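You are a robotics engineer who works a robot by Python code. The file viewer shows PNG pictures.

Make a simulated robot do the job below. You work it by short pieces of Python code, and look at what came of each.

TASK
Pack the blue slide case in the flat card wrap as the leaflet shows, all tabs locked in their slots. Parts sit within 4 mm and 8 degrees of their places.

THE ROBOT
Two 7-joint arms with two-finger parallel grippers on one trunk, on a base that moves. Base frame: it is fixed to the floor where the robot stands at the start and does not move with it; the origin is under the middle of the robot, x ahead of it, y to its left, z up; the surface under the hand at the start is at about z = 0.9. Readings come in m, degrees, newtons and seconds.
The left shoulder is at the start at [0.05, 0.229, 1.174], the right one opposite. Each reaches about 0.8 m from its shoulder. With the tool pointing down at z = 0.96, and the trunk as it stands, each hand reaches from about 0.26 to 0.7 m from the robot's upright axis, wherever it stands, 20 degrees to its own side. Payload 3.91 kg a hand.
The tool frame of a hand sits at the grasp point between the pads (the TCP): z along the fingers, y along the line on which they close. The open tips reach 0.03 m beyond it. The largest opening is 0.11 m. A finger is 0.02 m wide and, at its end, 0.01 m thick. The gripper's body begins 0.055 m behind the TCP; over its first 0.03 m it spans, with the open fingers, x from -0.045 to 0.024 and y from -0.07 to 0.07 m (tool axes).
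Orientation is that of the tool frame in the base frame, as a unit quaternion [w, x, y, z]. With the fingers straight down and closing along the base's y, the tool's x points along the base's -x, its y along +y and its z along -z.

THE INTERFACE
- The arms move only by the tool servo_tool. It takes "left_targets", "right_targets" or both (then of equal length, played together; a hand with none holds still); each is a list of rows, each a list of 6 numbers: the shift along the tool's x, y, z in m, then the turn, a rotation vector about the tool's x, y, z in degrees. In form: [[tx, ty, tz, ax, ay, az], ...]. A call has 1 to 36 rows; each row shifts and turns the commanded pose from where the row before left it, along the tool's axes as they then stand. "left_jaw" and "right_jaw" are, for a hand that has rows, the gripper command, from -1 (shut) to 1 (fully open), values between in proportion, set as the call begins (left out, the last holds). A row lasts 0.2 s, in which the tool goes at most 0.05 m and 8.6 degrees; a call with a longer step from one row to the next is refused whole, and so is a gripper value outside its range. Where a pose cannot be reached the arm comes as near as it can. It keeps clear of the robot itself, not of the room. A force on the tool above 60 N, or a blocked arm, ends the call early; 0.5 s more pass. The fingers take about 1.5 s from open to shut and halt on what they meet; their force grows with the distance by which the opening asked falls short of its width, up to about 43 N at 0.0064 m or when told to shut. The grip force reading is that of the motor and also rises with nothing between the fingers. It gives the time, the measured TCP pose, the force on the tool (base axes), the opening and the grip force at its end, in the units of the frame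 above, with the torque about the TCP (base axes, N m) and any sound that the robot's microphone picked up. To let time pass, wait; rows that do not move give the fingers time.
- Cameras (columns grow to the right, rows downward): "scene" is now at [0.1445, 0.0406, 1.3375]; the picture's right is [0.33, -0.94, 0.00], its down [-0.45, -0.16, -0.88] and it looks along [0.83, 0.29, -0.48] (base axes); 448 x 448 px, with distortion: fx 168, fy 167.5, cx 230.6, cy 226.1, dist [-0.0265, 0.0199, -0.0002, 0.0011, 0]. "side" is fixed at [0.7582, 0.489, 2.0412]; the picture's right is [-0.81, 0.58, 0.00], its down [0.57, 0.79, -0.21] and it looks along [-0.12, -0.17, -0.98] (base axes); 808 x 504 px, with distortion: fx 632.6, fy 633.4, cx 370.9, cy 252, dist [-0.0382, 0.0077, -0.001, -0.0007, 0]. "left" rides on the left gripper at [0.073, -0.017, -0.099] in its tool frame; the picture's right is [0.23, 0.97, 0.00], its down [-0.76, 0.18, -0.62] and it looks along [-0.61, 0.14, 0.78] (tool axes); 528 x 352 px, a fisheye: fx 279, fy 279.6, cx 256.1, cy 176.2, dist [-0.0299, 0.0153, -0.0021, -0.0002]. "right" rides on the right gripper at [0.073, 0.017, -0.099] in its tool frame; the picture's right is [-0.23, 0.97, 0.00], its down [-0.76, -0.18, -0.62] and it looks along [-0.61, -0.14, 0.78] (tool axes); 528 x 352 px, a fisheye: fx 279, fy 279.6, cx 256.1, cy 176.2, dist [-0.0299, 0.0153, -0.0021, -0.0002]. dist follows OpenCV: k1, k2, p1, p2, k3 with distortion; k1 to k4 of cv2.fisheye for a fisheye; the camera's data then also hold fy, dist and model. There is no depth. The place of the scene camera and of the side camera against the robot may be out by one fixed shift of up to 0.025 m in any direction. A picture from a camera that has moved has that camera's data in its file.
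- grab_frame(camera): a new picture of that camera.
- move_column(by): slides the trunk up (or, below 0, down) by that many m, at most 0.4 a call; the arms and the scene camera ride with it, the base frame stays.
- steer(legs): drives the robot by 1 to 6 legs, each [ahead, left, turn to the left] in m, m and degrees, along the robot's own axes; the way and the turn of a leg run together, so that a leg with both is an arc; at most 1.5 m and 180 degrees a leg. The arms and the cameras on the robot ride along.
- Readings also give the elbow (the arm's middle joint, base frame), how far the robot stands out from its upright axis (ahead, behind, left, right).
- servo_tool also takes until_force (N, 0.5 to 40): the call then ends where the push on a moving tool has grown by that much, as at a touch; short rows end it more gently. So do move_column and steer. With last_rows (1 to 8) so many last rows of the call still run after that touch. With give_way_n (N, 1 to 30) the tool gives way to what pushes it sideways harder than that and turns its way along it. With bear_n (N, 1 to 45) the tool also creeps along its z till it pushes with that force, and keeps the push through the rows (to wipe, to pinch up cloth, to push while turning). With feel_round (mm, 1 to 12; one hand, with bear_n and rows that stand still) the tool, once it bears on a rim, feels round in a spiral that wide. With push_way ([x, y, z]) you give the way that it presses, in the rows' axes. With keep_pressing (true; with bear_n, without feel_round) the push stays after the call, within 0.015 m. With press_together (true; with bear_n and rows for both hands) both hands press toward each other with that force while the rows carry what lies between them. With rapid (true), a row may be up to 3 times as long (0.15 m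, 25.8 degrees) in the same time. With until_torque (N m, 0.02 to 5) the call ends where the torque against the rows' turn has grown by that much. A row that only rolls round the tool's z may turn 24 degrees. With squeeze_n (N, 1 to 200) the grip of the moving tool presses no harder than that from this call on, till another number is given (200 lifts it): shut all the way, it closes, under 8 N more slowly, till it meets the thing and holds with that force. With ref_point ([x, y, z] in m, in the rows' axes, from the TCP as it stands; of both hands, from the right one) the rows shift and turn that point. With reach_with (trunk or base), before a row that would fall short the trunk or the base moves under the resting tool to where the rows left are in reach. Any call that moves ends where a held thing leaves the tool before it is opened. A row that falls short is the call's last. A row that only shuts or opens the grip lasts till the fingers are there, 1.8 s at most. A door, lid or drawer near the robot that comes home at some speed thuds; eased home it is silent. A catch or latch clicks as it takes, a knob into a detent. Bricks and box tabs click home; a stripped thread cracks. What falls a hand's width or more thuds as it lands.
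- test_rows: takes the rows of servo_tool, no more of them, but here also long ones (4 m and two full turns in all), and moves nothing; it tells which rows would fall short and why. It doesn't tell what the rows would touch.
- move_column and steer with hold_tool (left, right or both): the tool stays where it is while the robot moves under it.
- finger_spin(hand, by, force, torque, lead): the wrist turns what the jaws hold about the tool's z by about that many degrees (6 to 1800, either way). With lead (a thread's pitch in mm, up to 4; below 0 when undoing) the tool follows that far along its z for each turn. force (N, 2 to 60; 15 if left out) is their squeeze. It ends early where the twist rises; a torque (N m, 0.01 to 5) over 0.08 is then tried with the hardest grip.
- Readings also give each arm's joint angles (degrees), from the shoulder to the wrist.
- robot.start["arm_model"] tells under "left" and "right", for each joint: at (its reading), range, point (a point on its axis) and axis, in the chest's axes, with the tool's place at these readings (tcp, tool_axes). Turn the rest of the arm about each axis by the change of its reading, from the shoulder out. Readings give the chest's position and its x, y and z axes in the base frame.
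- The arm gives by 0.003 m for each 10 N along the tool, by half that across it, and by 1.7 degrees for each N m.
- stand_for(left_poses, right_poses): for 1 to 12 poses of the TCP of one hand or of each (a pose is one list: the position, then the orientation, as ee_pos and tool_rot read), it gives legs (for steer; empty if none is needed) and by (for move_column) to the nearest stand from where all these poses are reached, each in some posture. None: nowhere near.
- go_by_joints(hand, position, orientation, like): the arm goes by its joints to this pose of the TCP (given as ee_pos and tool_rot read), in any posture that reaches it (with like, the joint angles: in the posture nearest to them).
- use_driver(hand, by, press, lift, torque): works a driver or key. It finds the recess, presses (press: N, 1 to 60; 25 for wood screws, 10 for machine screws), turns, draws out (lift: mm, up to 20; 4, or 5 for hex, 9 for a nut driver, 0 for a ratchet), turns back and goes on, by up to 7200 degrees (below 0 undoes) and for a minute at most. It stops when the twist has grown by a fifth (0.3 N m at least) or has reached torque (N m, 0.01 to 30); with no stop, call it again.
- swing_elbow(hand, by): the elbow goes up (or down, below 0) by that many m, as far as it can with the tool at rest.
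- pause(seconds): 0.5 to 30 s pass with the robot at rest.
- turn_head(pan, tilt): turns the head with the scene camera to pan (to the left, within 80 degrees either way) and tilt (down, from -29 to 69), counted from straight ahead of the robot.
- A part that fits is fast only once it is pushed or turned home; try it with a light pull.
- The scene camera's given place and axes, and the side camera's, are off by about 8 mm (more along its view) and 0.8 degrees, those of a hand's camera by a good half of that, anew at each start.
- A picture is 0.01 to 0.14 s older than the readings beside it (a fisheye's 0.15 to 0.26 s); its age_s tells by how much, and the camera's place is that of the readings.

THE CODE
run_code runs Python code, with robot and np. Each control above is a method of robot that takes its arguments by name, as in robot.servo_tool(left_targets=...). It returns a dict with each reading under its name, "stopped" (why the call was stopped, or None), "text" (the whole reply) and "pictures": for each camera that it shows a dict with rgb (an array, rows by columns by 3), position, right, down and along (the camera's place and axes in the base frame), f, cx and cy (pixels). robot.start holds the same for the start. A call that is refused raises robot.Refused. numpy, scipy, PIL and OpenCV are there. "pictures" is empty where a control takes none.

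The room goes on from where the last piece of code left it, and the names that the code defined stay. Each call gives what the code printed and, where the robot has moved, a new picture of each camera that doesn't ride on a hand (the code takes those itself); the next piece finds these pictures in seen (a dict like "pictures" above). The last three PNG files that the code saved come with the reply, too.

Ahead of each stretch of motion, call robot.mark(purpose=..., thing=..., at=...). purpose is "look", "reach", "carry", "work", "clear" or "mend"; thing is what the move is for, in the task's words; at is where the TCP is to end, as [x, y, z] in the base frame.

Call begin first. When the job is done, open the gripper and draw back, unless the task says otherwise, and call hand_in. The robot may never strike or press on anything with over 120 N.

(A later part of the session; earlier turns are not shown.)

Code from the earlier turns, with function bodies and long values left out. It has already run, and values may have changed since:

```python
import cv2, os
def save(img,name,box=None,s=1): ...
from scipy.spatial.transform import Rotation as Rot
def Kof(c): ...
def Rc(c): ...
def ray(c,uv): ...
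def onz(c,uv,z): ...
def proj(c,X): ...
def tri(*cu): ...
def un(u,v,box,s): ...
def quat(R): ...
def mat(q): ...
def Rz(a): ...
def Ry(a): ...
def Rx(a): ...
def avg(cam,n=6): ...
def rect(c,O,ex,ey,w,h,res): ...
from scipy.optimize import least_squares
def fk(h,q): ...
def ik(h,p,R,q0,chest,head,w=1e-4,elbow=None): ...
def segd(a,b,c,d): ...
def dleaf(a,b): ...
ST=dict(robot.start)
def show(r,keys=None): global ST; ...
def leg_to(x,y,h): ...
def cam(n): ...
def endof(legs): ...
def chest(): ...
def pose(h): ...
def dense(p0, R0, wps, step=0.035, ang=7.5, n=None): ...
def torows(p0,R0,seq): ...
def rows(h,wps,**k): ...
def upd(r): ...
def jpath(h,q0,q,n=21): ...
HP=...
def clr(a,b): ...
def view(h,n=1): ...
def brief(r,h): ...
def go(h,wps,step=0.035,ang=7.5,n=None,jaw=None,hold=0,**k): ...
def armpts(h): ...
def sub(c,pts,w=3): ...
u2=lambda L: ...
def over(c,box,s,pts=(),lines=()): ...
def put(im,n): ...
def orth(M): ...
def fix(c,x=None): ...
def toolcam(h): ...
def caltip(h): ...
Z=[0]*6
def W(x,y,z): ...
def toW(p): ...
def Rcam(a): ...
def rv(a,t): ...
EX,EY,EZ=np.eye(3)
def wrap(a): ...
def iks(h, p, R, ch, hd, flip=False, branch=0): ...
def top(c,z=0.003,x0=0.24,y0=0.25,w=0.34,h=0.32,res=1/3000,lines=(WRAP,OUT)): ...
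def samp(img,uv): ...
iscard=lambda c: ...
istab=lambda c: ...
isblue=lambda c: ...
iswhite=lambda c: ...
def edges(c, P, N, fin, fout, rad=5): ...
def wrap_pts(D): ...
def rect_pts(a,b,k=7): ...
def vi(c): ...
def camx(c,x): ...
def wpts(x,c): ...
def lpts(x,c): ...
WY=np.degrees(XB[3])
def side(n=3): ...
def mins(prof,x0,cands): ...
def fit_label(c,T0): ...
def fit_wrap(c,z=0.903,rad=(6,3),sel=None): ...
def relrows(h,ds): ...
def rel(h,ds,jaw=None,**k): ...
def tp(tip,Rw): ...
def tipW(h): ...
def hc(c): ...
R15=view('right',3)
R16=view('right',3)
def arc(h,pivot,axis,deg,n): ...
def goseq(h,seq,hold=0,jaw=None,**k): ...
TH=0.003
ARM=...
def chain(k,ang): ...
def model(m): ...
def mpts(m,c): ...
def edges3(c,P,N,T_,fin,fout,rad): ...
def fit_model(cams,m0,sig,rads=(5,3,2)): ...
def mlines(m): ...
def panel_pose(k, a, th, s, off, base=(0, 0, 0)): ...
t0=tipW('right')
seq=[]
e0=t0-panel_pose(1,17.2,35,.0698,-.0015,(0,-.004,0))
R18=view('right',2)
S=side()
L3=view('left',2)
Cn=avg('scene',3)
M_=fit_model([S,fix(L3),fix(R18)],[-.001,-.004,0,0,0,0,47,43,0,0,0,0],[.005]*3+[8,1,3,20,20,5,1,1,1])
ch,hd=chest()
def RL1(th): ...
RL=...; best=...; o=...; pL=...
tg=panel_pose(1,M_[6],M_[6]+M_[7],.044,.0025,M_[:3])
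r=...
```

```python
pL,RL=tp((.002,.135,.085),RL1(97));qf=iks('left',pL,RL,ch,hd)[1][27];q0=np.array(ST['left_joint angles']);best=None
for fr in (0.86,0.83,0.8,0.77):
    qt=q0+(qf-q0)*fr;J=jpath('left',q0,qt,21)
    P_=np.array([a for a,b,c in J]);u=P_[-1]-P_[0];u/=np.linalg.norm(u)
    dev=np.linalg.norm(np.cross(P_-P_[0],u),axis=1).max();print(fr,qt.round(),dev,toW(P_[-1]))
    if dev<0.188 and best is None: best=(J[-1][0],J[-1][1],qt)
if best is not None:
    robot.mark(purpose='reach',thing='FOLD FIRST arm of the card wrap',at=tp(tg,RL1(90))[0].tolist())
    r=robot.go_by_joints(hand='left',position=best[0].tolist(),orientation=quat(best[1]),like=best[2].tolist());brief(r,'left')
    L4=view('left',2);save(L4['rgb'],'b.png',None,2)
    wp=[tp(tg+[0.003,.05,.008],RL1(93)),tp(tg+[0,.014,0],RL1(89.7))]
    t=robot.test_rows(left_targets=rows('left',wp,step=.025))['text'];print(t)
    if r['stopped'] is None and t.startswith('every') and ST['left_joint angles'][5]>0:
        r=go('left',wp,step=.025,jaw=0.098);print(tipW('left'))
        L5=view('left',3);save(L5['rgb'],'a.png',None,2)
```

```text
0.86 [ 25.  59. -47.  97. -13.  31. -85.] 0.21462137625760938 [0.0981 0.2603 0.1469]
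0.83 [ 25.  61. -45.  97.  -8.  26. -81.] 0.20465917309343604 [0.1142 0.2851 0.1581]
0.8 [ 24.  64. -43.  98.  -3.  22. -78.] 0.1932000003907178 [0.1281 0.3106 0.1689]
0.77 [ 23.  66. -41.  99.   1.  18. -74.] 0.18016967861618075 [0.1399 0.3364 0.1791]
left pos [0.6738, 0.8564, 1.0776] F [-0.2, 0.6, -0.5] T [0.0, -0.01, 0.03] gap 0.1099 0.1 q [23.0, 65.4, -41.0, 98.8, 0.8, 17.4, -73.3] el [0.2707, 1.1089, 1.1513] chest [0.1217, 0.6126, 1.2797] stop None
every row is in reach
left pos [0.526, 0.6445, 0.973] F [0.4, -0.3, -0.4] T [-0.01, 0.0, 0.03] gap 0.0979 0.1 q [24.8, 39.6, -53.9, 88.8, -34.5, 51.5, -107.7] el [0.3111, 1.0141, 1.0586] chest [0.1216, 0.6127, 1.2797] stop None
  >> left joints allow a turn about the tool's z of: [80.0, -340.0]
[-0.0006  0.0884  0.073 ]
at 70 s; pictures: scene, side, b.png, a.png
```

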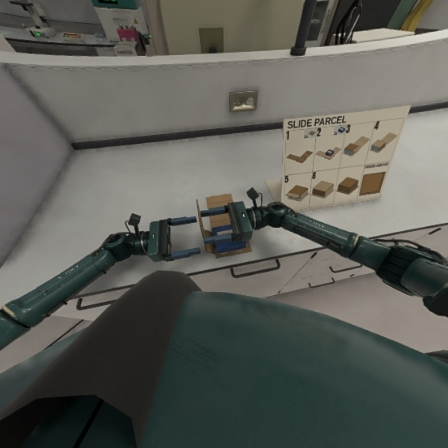

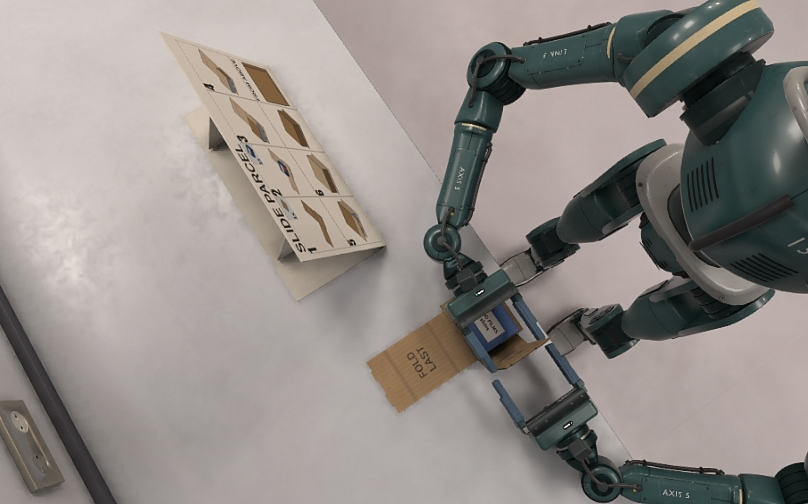

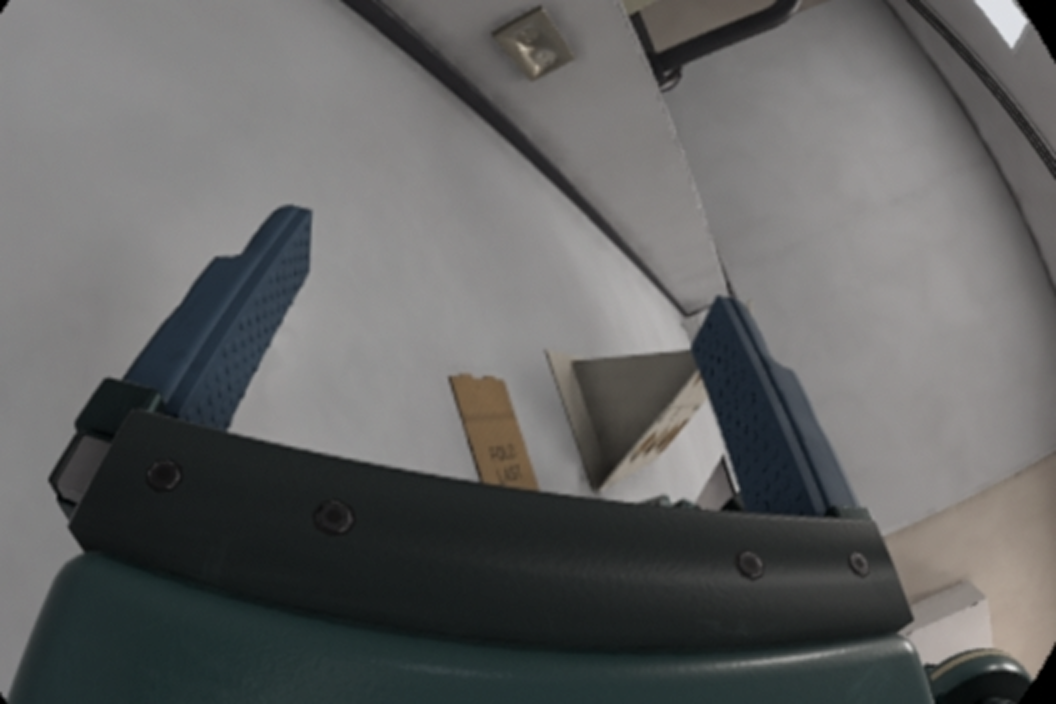

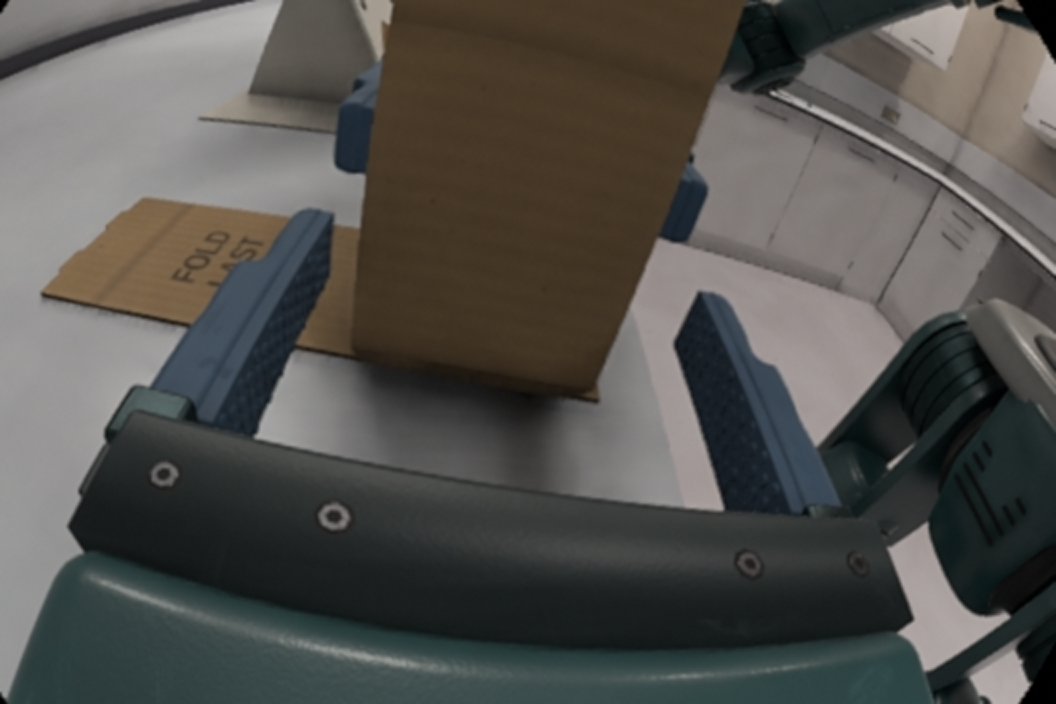

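```python
iscard=lambda c:((c[...,0]-c[...,2])>0.25*c[...,0])&(c[...,0]>35)
notcard=lambda c:((c[...,0]-c[...,2])<0.14*c[...,0])
def panel_in_tool(c,z0,w,xs=(-.035,.05),y0=0,rads=(10,4)):
    d=toolcam(c['hand']);d['rgb']=c['rgb'];d=fix(d);v=np.array([y0,z0,0,0,0.]);s=np.linspace(*xs,24)
    def pp(v):
        R=Rot.from_rotvec(v[2:],degrees=True).as_matrix();P=np.vstack([np.c_[s,0*s+k*w/2,0*s] for k in(-1,1)])
        return P@R.T+[0,v[0],v[1]],np.repeat([-EY,EY],24,0),np.tile(EX,(48,1))
    for rad in rads:
        ok,uv,n=edges3(d,*pp(v),iscard,notcard,rad)
        so=least_squares(lambda v:np.r_[((proj(d,pp(v)[0])-uv)*n).sum(1)[ok]/.3,v[2]/.2],v,x_scale=[.001,.001,1,1,1],loss='cauchy');v=so.x
    print(c['hand'],ok[:24].sum(),ok[24:].sum(),'res',np.median(np.abs(so.fun)).round(2),'face y,z mm',(v[:2]*1000).round(1),'rot',v[2:].round(1));return v
for c in (R15,R16,R18): panel_in_tool(c,0.026,0.0843,xs=(-.035,.03))
vL=panel_in_tool(L5,0.042,0.0843)
S=side(4)
put(top(S,z=0.085,x0=.08,y0=.15,w=.14,h=.16,res=1/6000,lines=(np.array([[-.07,tipW('left')[1]],[.07,tipW('left')[1]]]),np.array([[-.07,tipW('right')[1]],[.07,tipW('right')[1]]]))),'a.png')
```

```text
right 24 24 res 0.38 face y,z mm [-0.4 25.7] rot [-0.   0.2 -0. ]
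right 24 24 res 0.45 face y,z mm [-0.4 25.8] rot [-0.   0.4 -0. ]
right 24 24 res 0.32 face y,z mm [-0.4 26.3] rot [-0.  -0.2  0. ]
left 15 24 res 0.33 face y,z mm [-3.4 43.3] rot [-0.   0.4 -0.1]
at 70 s; pictures: a.png
```

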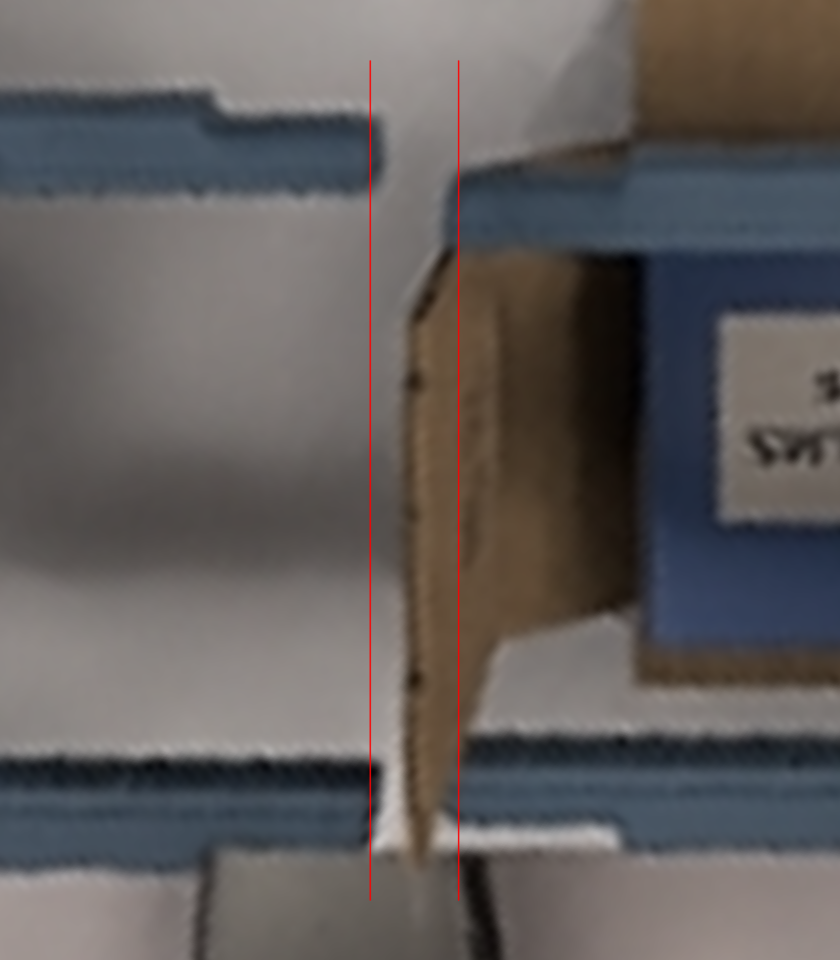

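```python
r=rel('left',[(.0011,-.005,0)]*3+[(0,-.003,0)],jaw=0.092);print(tipW('left'))
L6=view('left',3);vL=panel_in_tool(L6,0.026,0.0843,xs=(-.03,.05))
if abs(vL[0])<0.0015 and 0.0235<vL[1]<0.0263:
    r=robot.servo_tool(left_targets=[Z],left_jaw=-1,squeeze_n=28);brief(r,'left');print(r['right_ft_force'])
    L7=view('left',3);vL=panel_in_tool(L7,0.026,0.0843,xs=(-.03,.05));save(L7['rgb'],'a.png',None,2)
else: save(L6['rgb'],'a.png',None,2)
```

```text
left pos [0.5301, 0.6242, 0.9748] F [0.3, 0.0, -0.2] T [0.03, 0.02, -0.02] gap 0.0919 0.0 q [26.3, 37.1, -55.1, 87.9, -35.7, 49.8, -106.1] el [0.318, 1.0034, 1.0534] chest [0.1217, 0.6126, 1.2797] stop None
  >> left joints allow a turn about the tool's z of: [80.0, -340.0]
[0.0043 0.0682 0.0748]
left 14 24 res 0.32 face y,z mm [ 1.4 26.3] rot [-0.   0.2  0.4]
left pos [0.528, 0.6249, 0.9751] F [-3.6, 0.6, 0.4] T [0.0, 0.05, -0.19] gap 0.0826 25.6 q [26.1, 37.1, -55.0, 88.0, -35.8, 49.9, -106.6] el [0.3163, 1.0047, 1.0546] chest [0.1217, 0.6127, 1.2797] stop None
  >> left joints allow a turn about the tool's z of: [80.0, -340.0]
[2.6, -0.6, 0.5]
left 21 23 res 0.64 face y,z mm [ 0.1 24. ] rot [ 0.  -0.2  0.2]
at 72 s; pictures: scene, side, a.png
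```

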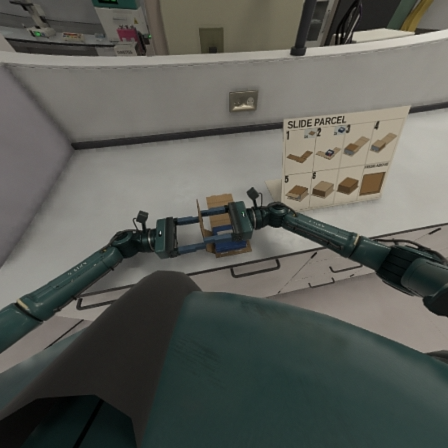

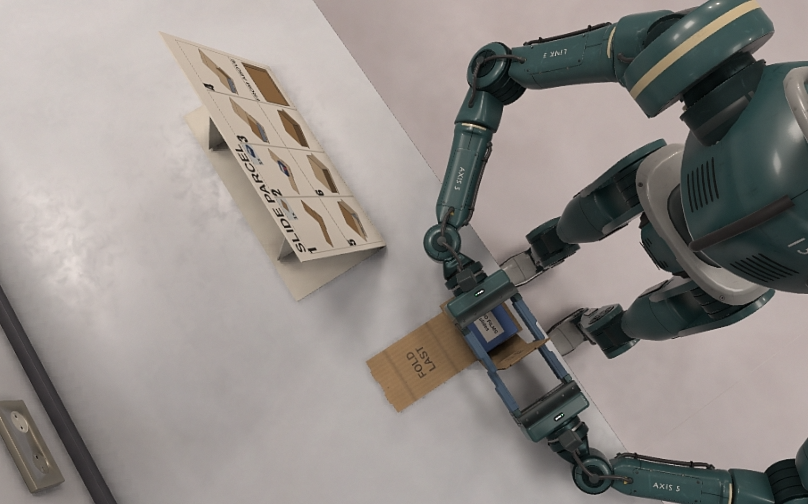

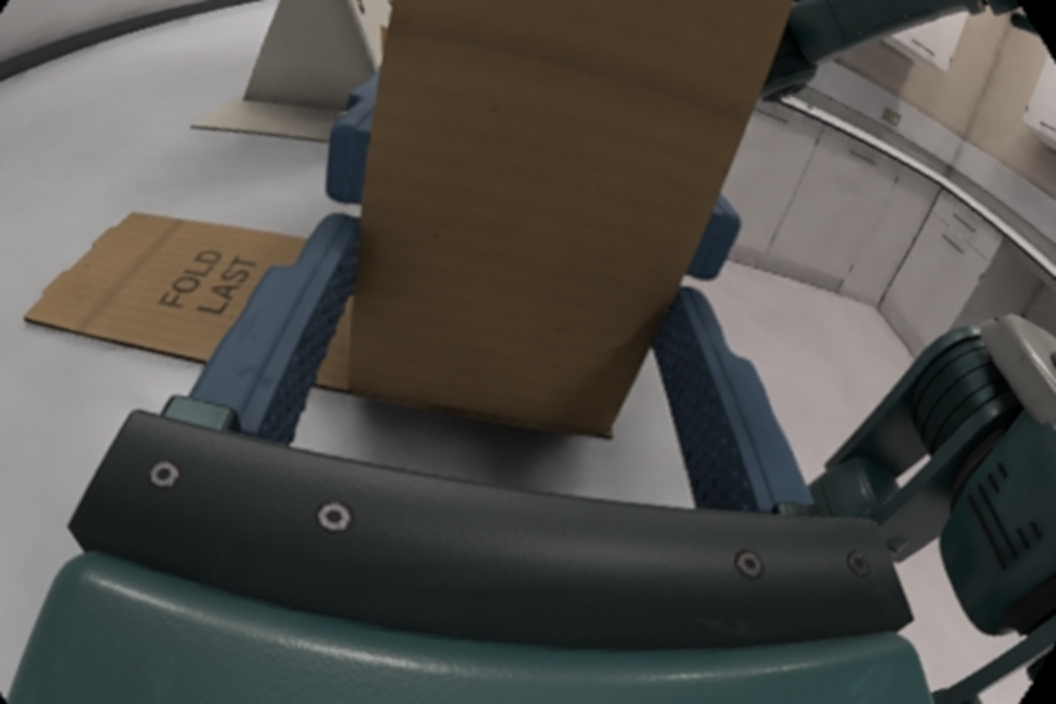

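```python
robot.mark(purpose='work',thing='FOLD FIRST arm of the card wrap',at=tp(panel_pose(1,90,180,.046,.0035,M_[:3]),RL1(180))[0].tolist())
r=robot.servo_tool(right_targets=[Z],right_jaw=0.75);brief(r,'right')
tl=tipW('left');print(tl)
B=np.array([tl[0]-0.0004,M_[1],0]);sL=.0462
e0=tl-panel_pose(1,48,89.5,sL,.0035,B);print(e0)
N_=26
sqR=dense(*pose('right'),[tp((0,0.0,.105),Rx(88)@Rcam(90)),tp((0,-.112,.10),Rx(62)@Rcam(90))],n=13)
sqR+=[sqR[-1]]*(N_-13)
sqL=[pose('left')]*5
for u in np.linspace(0,1,N_-4)[1:]:
    th=89.5+(168-89.5)*u;a=48+(86-48)*u
    sqL.append(tp(panel_pose(1,a,th,sL,.0035,B)+e0*(1-u),RL1(th)))
def both(sqL,sqR,hold=0,test=True,**k):
    a=dict(left_targets=torows(*pose('left'),sqL)+[Z]*hold,right_targets=torows(*pose('right'),sqR)+[Z]*hold)
    t=robot.test_rows(**a)['text']
    if not t.startswith('every'): print(t);return None
    r=robot.servo_tool(**a,**k);brief(r,'left');brief(r,'right');print('tips',tipW('left'),tipW('right'));return r
r=both(sqL,sqR,hold=2)
def look(m0,sig=[.004]*3+[2,1,3,8,8,8,1,1,1],lines=True):
    global S,Lc,Rc_,M_,Cn
    S=side();Lc=view('left',2);Rc_=view('right',2);Cn=avg('scene',3)
    M_=fit_model([S,fix(Lc),fix(Rc_)],m0,sig)
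    ln=mlines(M_) if lines else ()
    put(over(fix(Lc),(0,0,528,352),2,lines=ln),'a.png');put(over(fix(Rc_),(0,0,528,352),2,lines=ln),'b.png')
look([B[0],B[1],0,0,0,0,86,82,0,0,0,0])
```

```text
right pos [0.525, 0.5696, 0.9994] F [-1.1, -0.4, -0.6] T [-0.01, -0.01, 0.01] gap 0.0966 0.1 q [27.9, 36.0, -54.4, 91.0, -39.5, 49.0, -100.6] el [0.2764, 0.2059, 1.0563] chest [0.1216, 0.6127, 1.2797] stop None
  >> right joints allow a turn about the tool's z of: [330.0, -80.0]
[0.0038 0.068  0.0742]
[ 0.     -0.002  -0.0004]
left pos [0.5269, 0.5378, 0.9739] F [0.1, 0.5, 1.3] T [0.0, -0.11, -0.05] gap 0.0826 25.6 q [87.5, 10.6, -108.8, 93.0, -91.9, 59.1, -6.1] el [0.4931, 0.8592, 1.2604] chest [0.1219, 0.6139, 1.2785] stop None
  >> left joints allow a turn about the tool's z of: [160.0, -180.0]
  >> right joints allow a turn about the tool's z of: [290.0, -90.0]
right pos [0.5172, 0.3866, 1.0118] F [0.2, 0.1, -0.6] T [-0.01, 0.0, 0.0] gap 0.0966 0.1 q [37.5, 63.7, -55.2, 98.3, -49.2, 60.4, -86.3] el [0.2407, 0.1053, 1.1648] chest [0.1219, 0.6139, 1.2785] stop None
  >> left joints allow a turn about the tool's z of: [160.0, -180.0]
  >> right joints allow a turn about the tool's z of: [290.0, -90.0]
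tips [0.0043 0.0056 0.0446] [ 0.0005 -0.1132  0.0977]
fit [(80, 0.16), (58, 0.21), (88, 0.18)] base mm [ 2.3 -3.7  1.6] rpy [0.1 0.3 0.2] arm1 [83.5 84.5 -0.3] arm2 [ 0.6  0.2 -0. ] cam [ 0.1 -0.  -0.1 -0.7 -0.2  1.1 -1.   1.9  0.5]
at 78 s; pictures: scene, side, a.png, b.png
```

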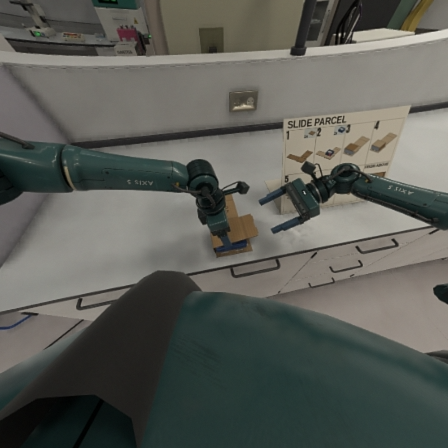

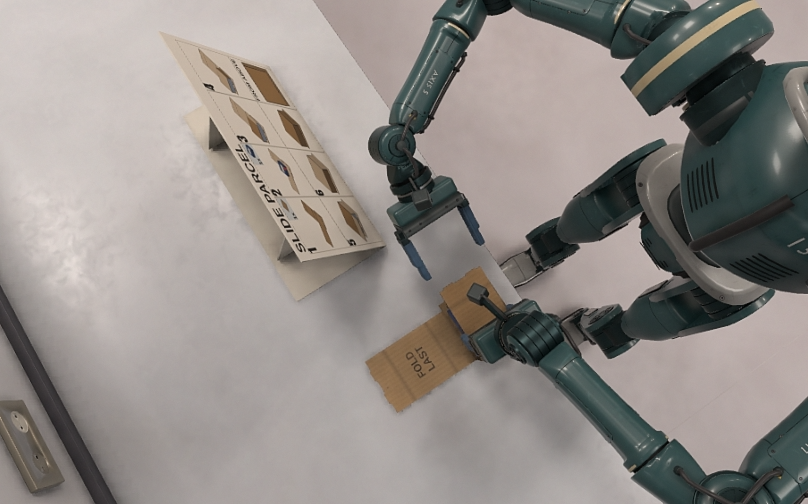

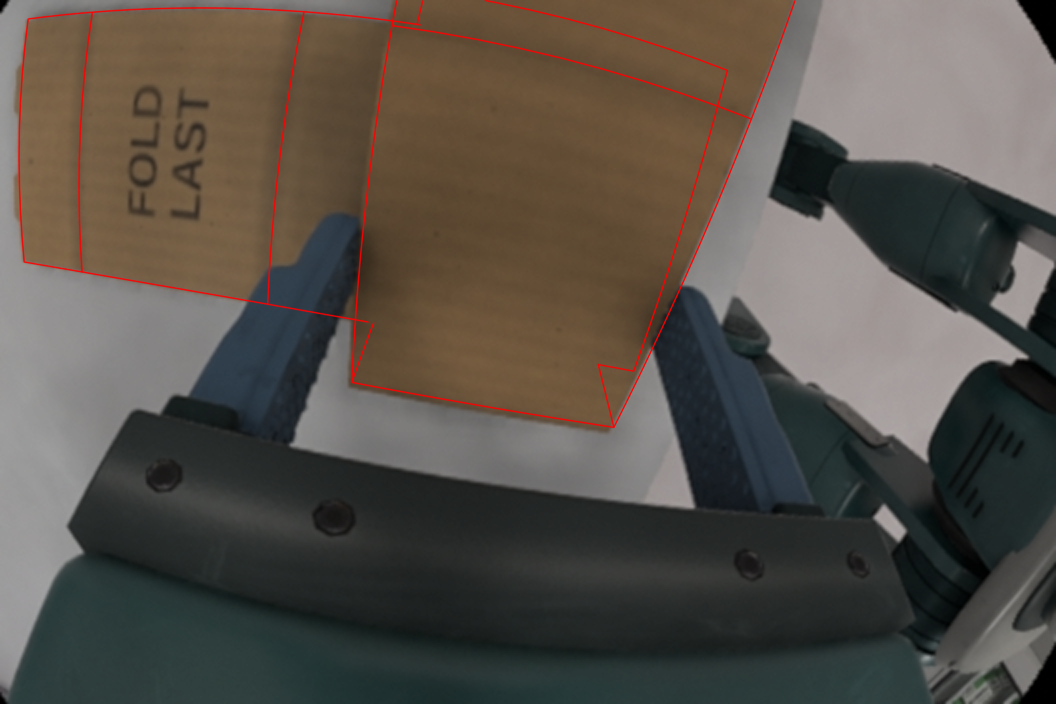

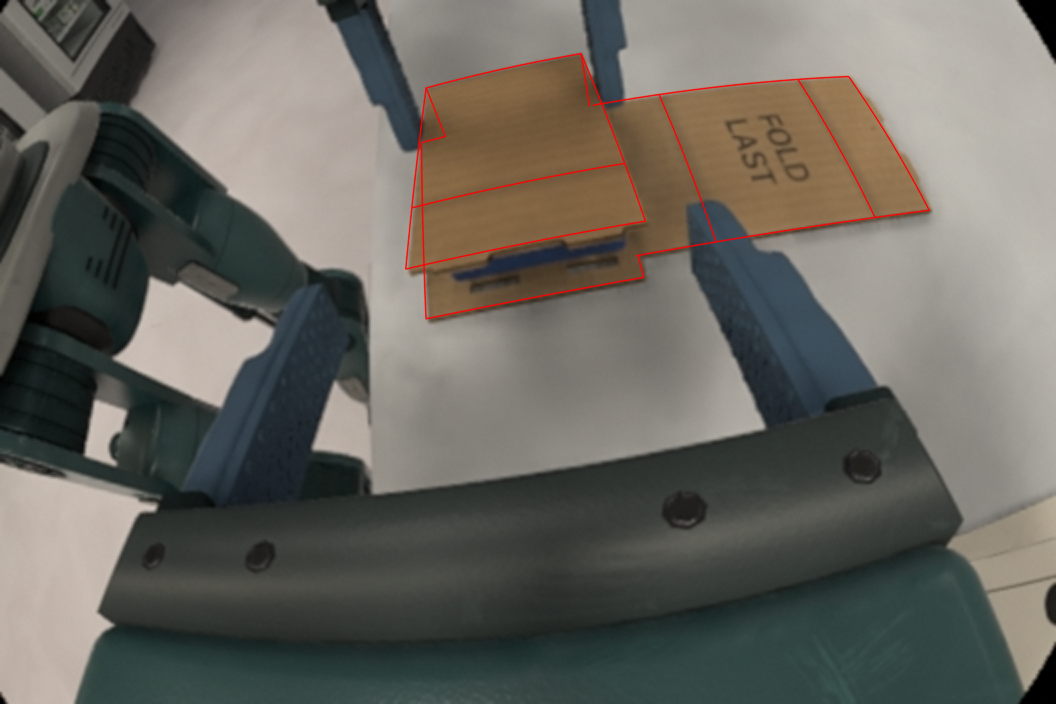

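```python
B=np.array([M_[0],M_[1],0]);tl=tipW('left')
e0=tl-panel_pose(1,M_[6],M_[6]+M_[7],sL,.0035,B);print(e0)
def flap_tip(k,H,phi,d,t,gap=0.0):
    # tip centre of the shut fingers (tilt t) on the flap, whose hinge is at H; d = place of the tip's middle along the flap
    D=ARM[k]['d'];f=np.radians(phi);u=-D*np.cos(f)-EZ*np.sin(f);m=-D*np.sin(f)+EZ*np.cos(f)
    return H+d*u+m*(TH/2+gap+0.01*abs(np.sin(np.radians(t-phi))))
H1=panel_pose(1,90,176.5,.104,0,B);print(H1)
RR=Rx(58)@Rcam(90)
n=9
sqL=[tp(panel_pose(1,M_[6]+(90-M_[6])*u,168+8.5*u,sL,.0035,B)+e0,RL1(168+8.5*u)) for u in np.linspace(0,1,n+1)[1:]]
sqR=dense(*pose('right'),[tp(flap_tip(1,H1,-3.5,.024,58,.022),RR),tp(flap_tip(1,H1,-3.5,.024,58,.004),RR)],n=n)
for phi in np.linspace(2,72,15):
    sqR.append(tp(flap_tip(1,H1,phi,np.interp(phi,[0,40,58,90],[.0235,.021,.024,.028]),58),RR));sqL.append(sqL[-1])
robot.mark(purpose='work',thing='end flap of the FOLD FIRST arm',at=sqR[-1][0].tolist())
r=both(sqL,sqR,hold=2,right_jaw=-1)
look([B[0],B[1],0,0,0,0,90,86.5,75,0,0,0])
```

```text
[ 0.0016 -0.0003  0.0009]
[ 0.0027 -0.0562  0.044 ]
left pos [0.526, 0.5301, 0.966] F [0.6, 2.2, -4.0] T [0.36, 0.1, 0.04] gap 0.0826 25.7 q [88.4, 3.3, -110.7, 87.0, -90.5, 66.2, -4.4] el [0.4917, 0.8202, 1.2617] chest [0.1218, 0.6137, 1.2785] stop None
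  >> left joints allow a turn about the tool's z of: [160.0, -170.0]
  >> right joints allow a turn about the tool's z of: [310.0, -90.0]
right pos [0.5208, 0.4333, 0.9393] F [-0.7, -2.8, 4.3] T [0.12, 0.03, 0.04] gap 0.0002 33.3 q [35.6, 54.4, -60.5, 94.1, -59.8, 53.4, -84.7] el [0.264, 0.1326, 1.1257] chest [0.1218, 0.6137, 1.2785] stop None
  >> left joints allow a turn about the tool's z of: [160.0, -170.0]
  >> right joints allow a turn about the tool's z of: [310.0, -90.0]
tips [0.0041 0.0024 0.036 ] [ 0.0024 -0.0674  0.0234]
fit [(74, 0.28), (45, 0.18), (67, 0.17)] base mm [ 2.7 -4.   2. ] rpy [-0.3  0.1  0.4] arm1 [89.9 88.4 64.1] arm2 [ 1.3 -0.3 -0.3] cam [-0.  -0.  -0.1  0.1  0.1  0.4  0.5  2.2  2.3]
at 83 s; pictures: scene, side, a.png, b.png
```

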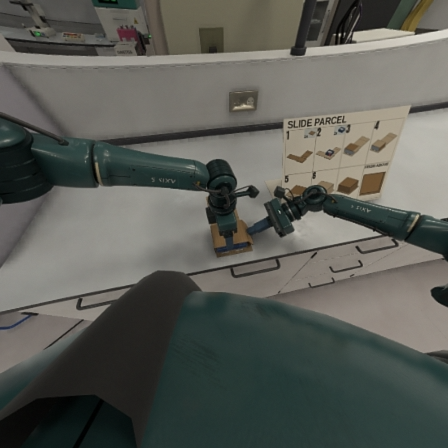

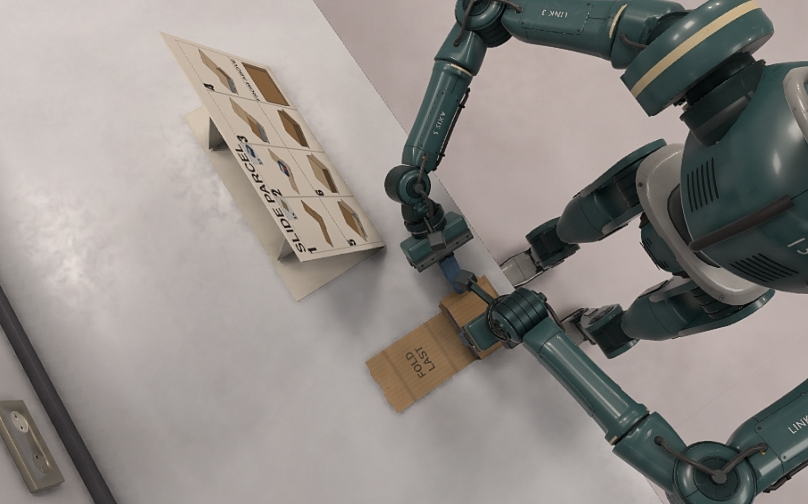

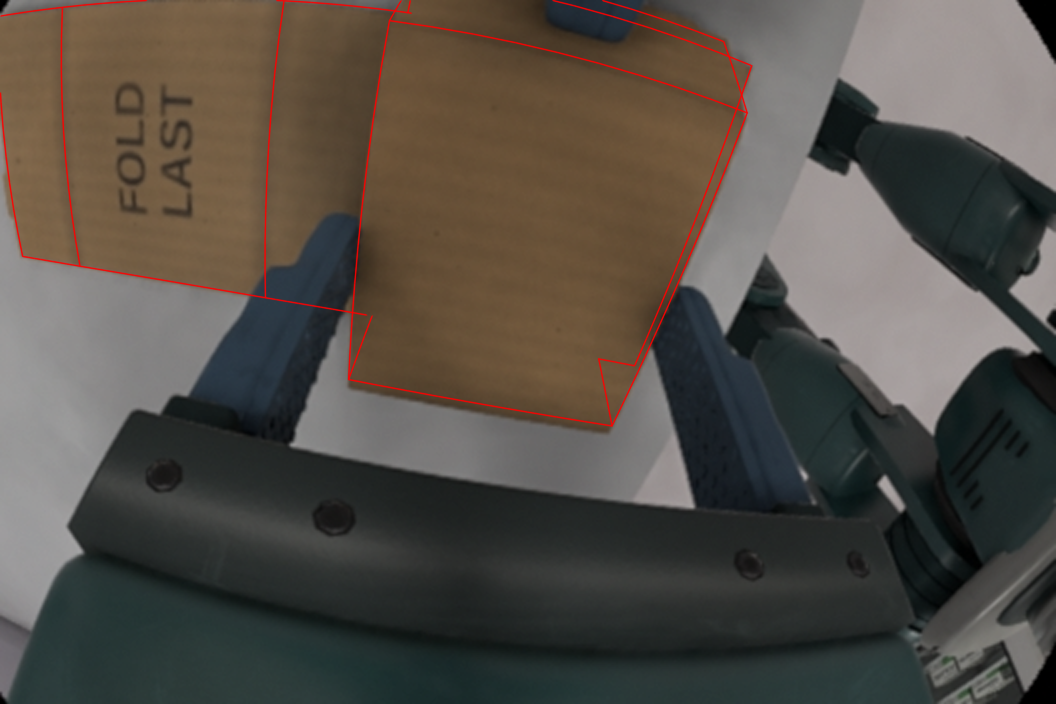

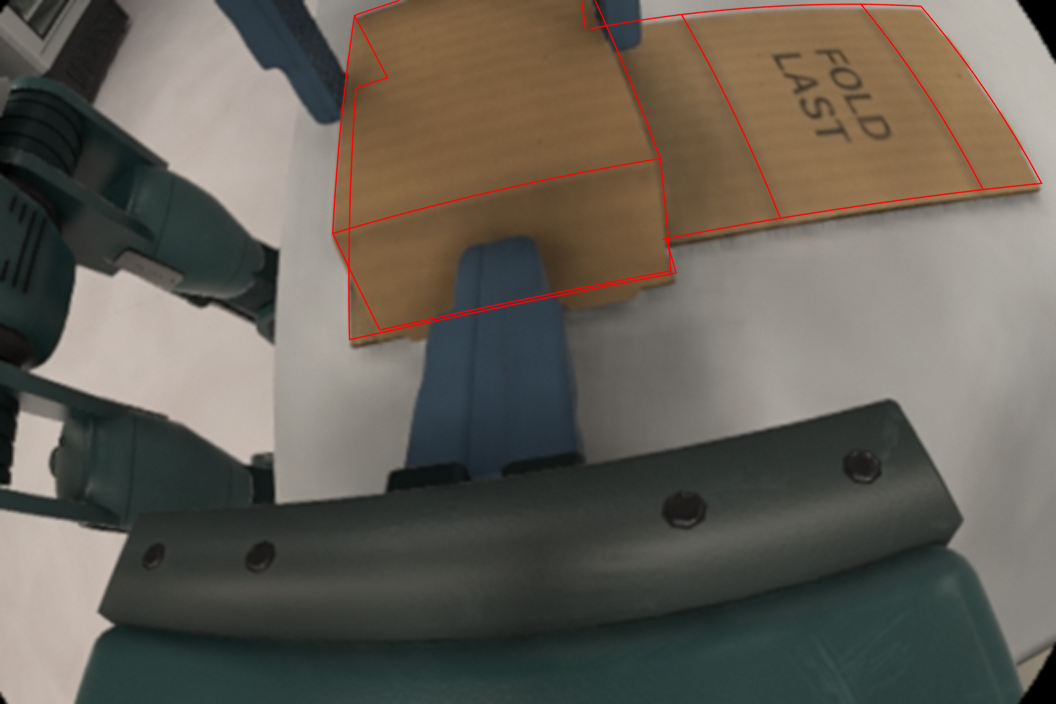

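```python
vL=panel_in_tool(Lc,0.024,0.0843,xs=(-.04,.05),rads=(4,3))
print(Rot.from_matrix(Rz(-WY)@pose('left')[1]@RL1(180).T).as_rotvec(degrees=True))
M2=fit_model([S,fix(Lc),fix(Rc_)],np.r_[M_[:2],0,0,0,0,M_[6:9],0,0,0],[.004,.004,.0002,.1,.1,3,8,8,8,.1,.1,.1],rads=(3,2))
put(over(fix(Rc_),(140,50,360,190),4.8),'a.png')
put(np.hstack([over(L7,(80,0,400,240),1.7),over(Lc,(80,0,400,240),1.7)]),'b.png')
save(Cn['rgb'],'c.png',(195,205,285,265),10)
```

```text
left 13 24 res 0.36 face y,z mm [ 0.3 24.8] rot [-0.  -1.5  0.3]
[-3.0768 -0.2212  0.1698]
fit [(73, 0.31), (45, 0.16), (67, 0.16)] base mm [ 2.5 -4.   0.1] rpy [-0.1 -0.   0.4] arm1 [89.3 88.9 63.3] arm2 [ 0.7  0.  -0. ] cam [-0.  -0.  -0.1 -0.2  0.1 -1.4  0.3  2.1  0.4]
at 83 s; pictures: a.png, b.png, c.png
```

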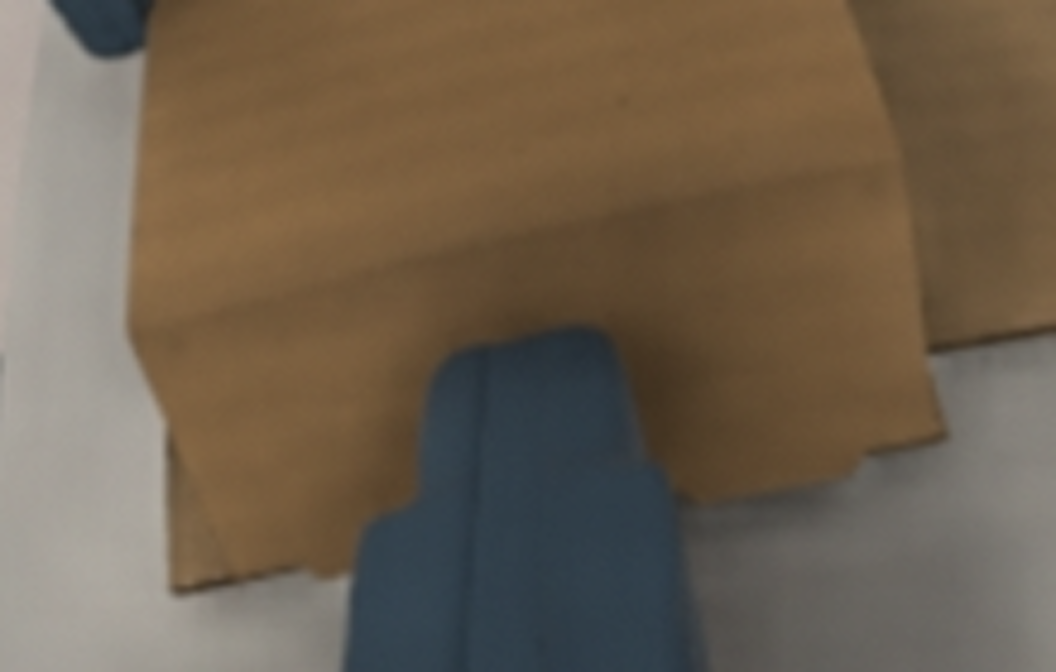

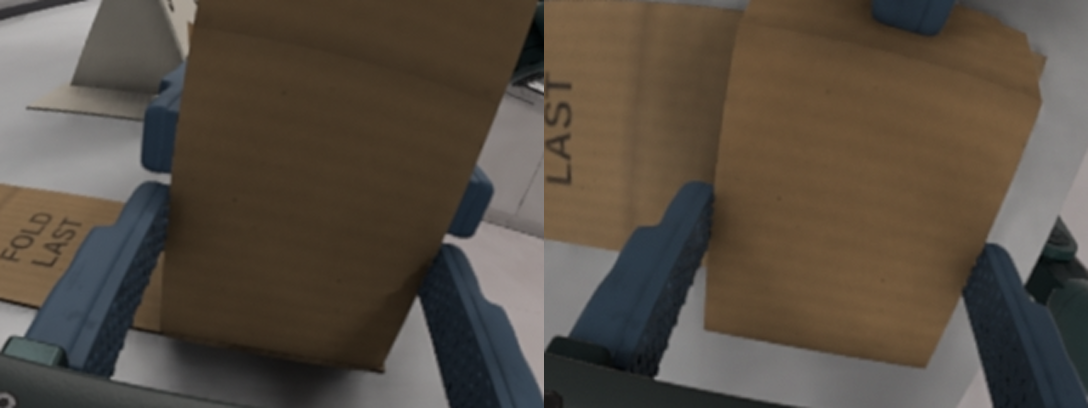

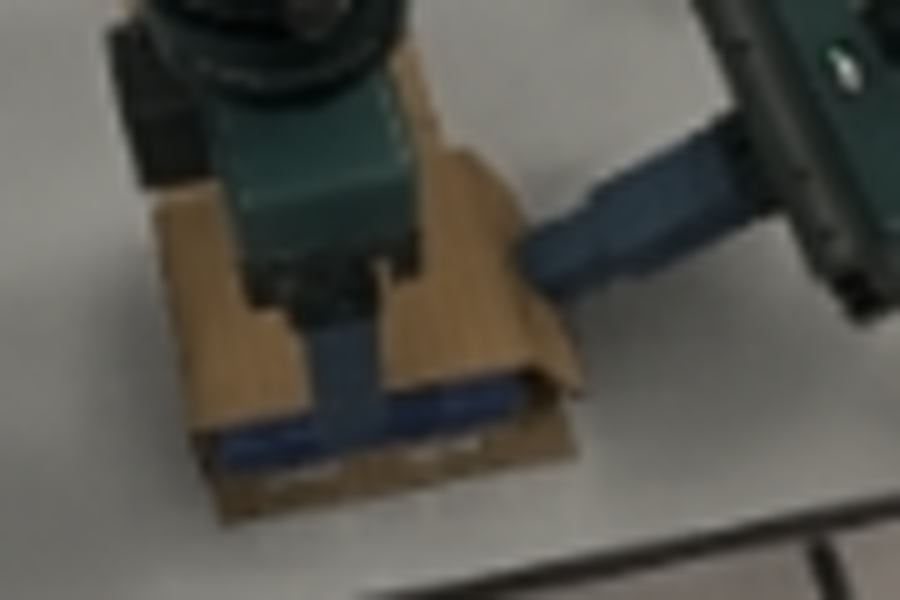

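```python
B=np.array([M2[0],M2[1],0]);H1b=panel_pose(1,90,180,0,0,B)
tr=tipW('right')
sqR=dense(*pose('right'),[tp(tr+[0,-.0068,-.0088],Rx(54)@Rcam(90))],n=6)
sqR+=dense(*sqR[-1],[tp(tr+[0,.0012,-.0088],Rx(54)@Rcam(90))],n=7)
sqL=arc('left',H1b,EX,-1.2,7);sqL+=[sqL[-1]]*6
r=both(sqL,sqR,hold=2,squeeze_n=42)
SG=[.004,.004,.0003,.2,.2,3,8,8,8,.3,.3,.3]
look([B[0],B[1],0,0,0,0.4,89.5,87.5,84,0,0,0],SG,lines=False)
vL=panel_in_tool(Lc,0.024,0.0843,xs=(-.04,.05),rads=(4,3))
put(over(fix(Rc_),(140,30,360,170),4.8),'b.png');save(Cn['rgb'],'c.png',(195,205,285,265),10)
```

```text
left pos [0.5257, 0.5302, 0.9679] F [-0.3, 4.0, 0.0] T [0.07, 0.08, -0.05] gap 0.0826 42.4 q [88.4, 4.5, -110.2, 88.2, -90.8, 65.0, -4.8] el [0.493, 0.8239, 1.2604] chest [0.122, 0.6137, 1.2784] stop None
  >> left joints allow a turn about the tool's z of: [160.0, -170.0]
  >> right joints allow a turn about the tool's z of: [300.0, -90.0]
right pos [0.5209, 0.4328, 0.9306] F [1.2, -3.3, -0.5] T [-0.04, 0.0, -0.03] gap 0.0002 33.3 q [38.7, 54.8, -64.6, 95.6, -64.6, 51.3, -80.0] el [0.2666, 0.1326, 1.132] chest [0.122, 0.6137, 1.2784] stop None
  >> left joints allow a turn about the tool's z of: [160.0, -170.0]
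  >> right joints allow a turn about the tool's z of: [300.0, -90.0]
tips [0.0037 0.0017 0.038 ] [ 0.0026 -0.0693  0.0128]
fit [(74, 0.17), (56, 0.24), (49, 0.25)] base mm [ 2.3 -4.7  1.8] rpy [0.5 0.  0.1] arm1 [86.2 90.7 71. ] arm2 [ 0.7  0.1 -0. ] cam [ 0.1 -0.1 -0.1 -1.7  1.1 -0.6 -0.3  1.5 -0.2]
left 13 24 res 0.39 face y,z mm [ 0.5 25.4] rot [-0.  -4.   0.5]
at 87 s; pictures: scene, side, a.png, b.png, c.png
```

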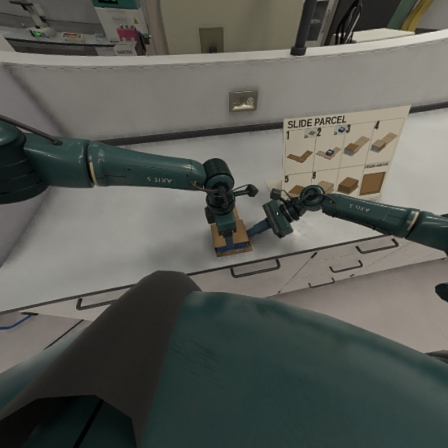

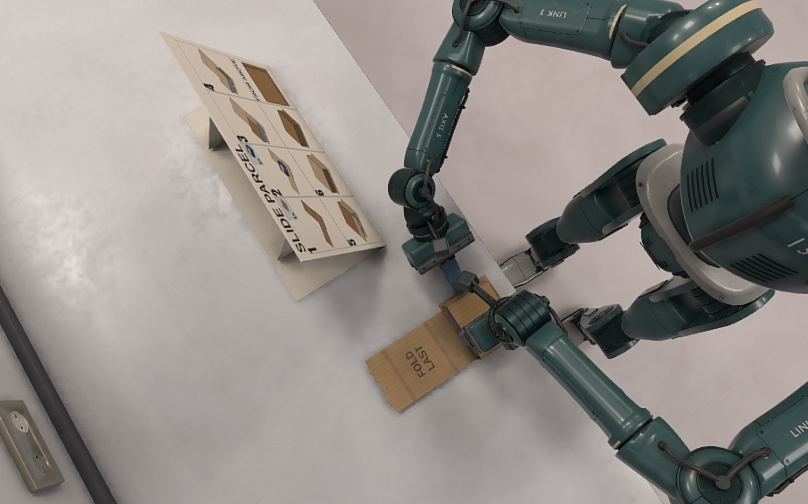

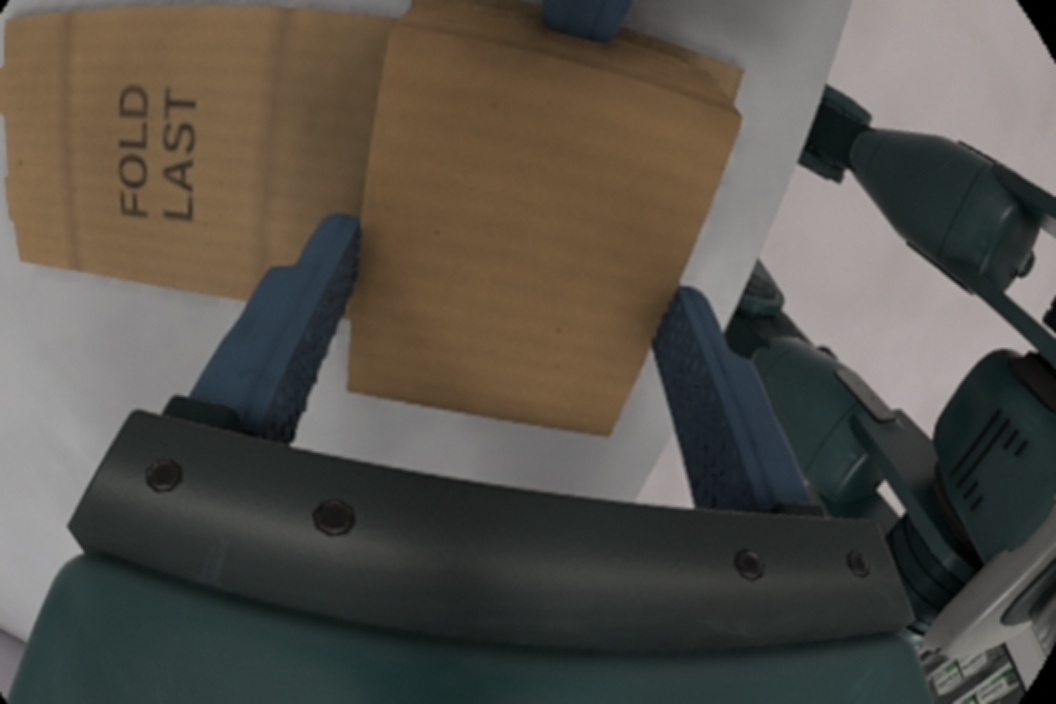

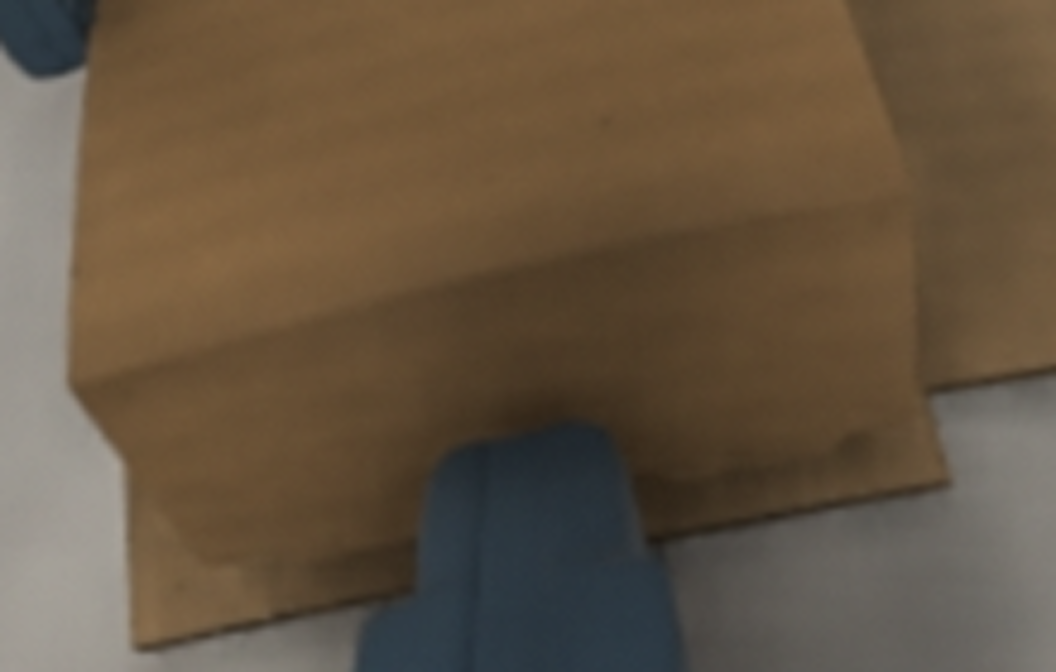

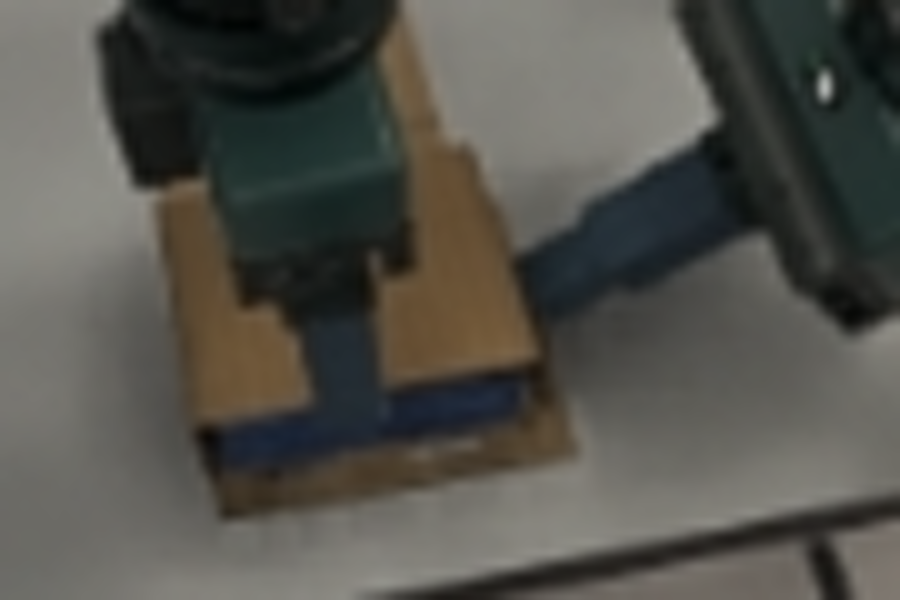

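```python
def ledge_view(c,name,k=1):
    if k==1:
        v=fit_wrap(c,rad=(10,4),sel=lambda P:(P[:,1]<-0.045))
        o=np.array([v[0],v[1],.903]);R=Rz(np.degrees(v[2]))
        im=rect(c,o+R@[-.06,-.025,0],R[:,0],-R[:,1],.11,.045,1e-4)
        for a,b in ((-.0355,-.0105),(.0107,.0357)): cv2.rectangle(im,(int((a+.06)*1e4),int((.0507-.025)*1e4)),(int((b+.06)*1e4),int((.0557-.025)*1e4)),(255,0,0),1)
    im=np.clip((im.astype(float)-25)*1.9,0,255).astype(np.uint8);put(im,name);return im
_=ledge_view(fix(Rc_),'a.png')
```

```text
wrap fit 17 1.3 shift mm [ 1.6 -6. ] yaw 0.44
at 87 s; pictures: a.png
```

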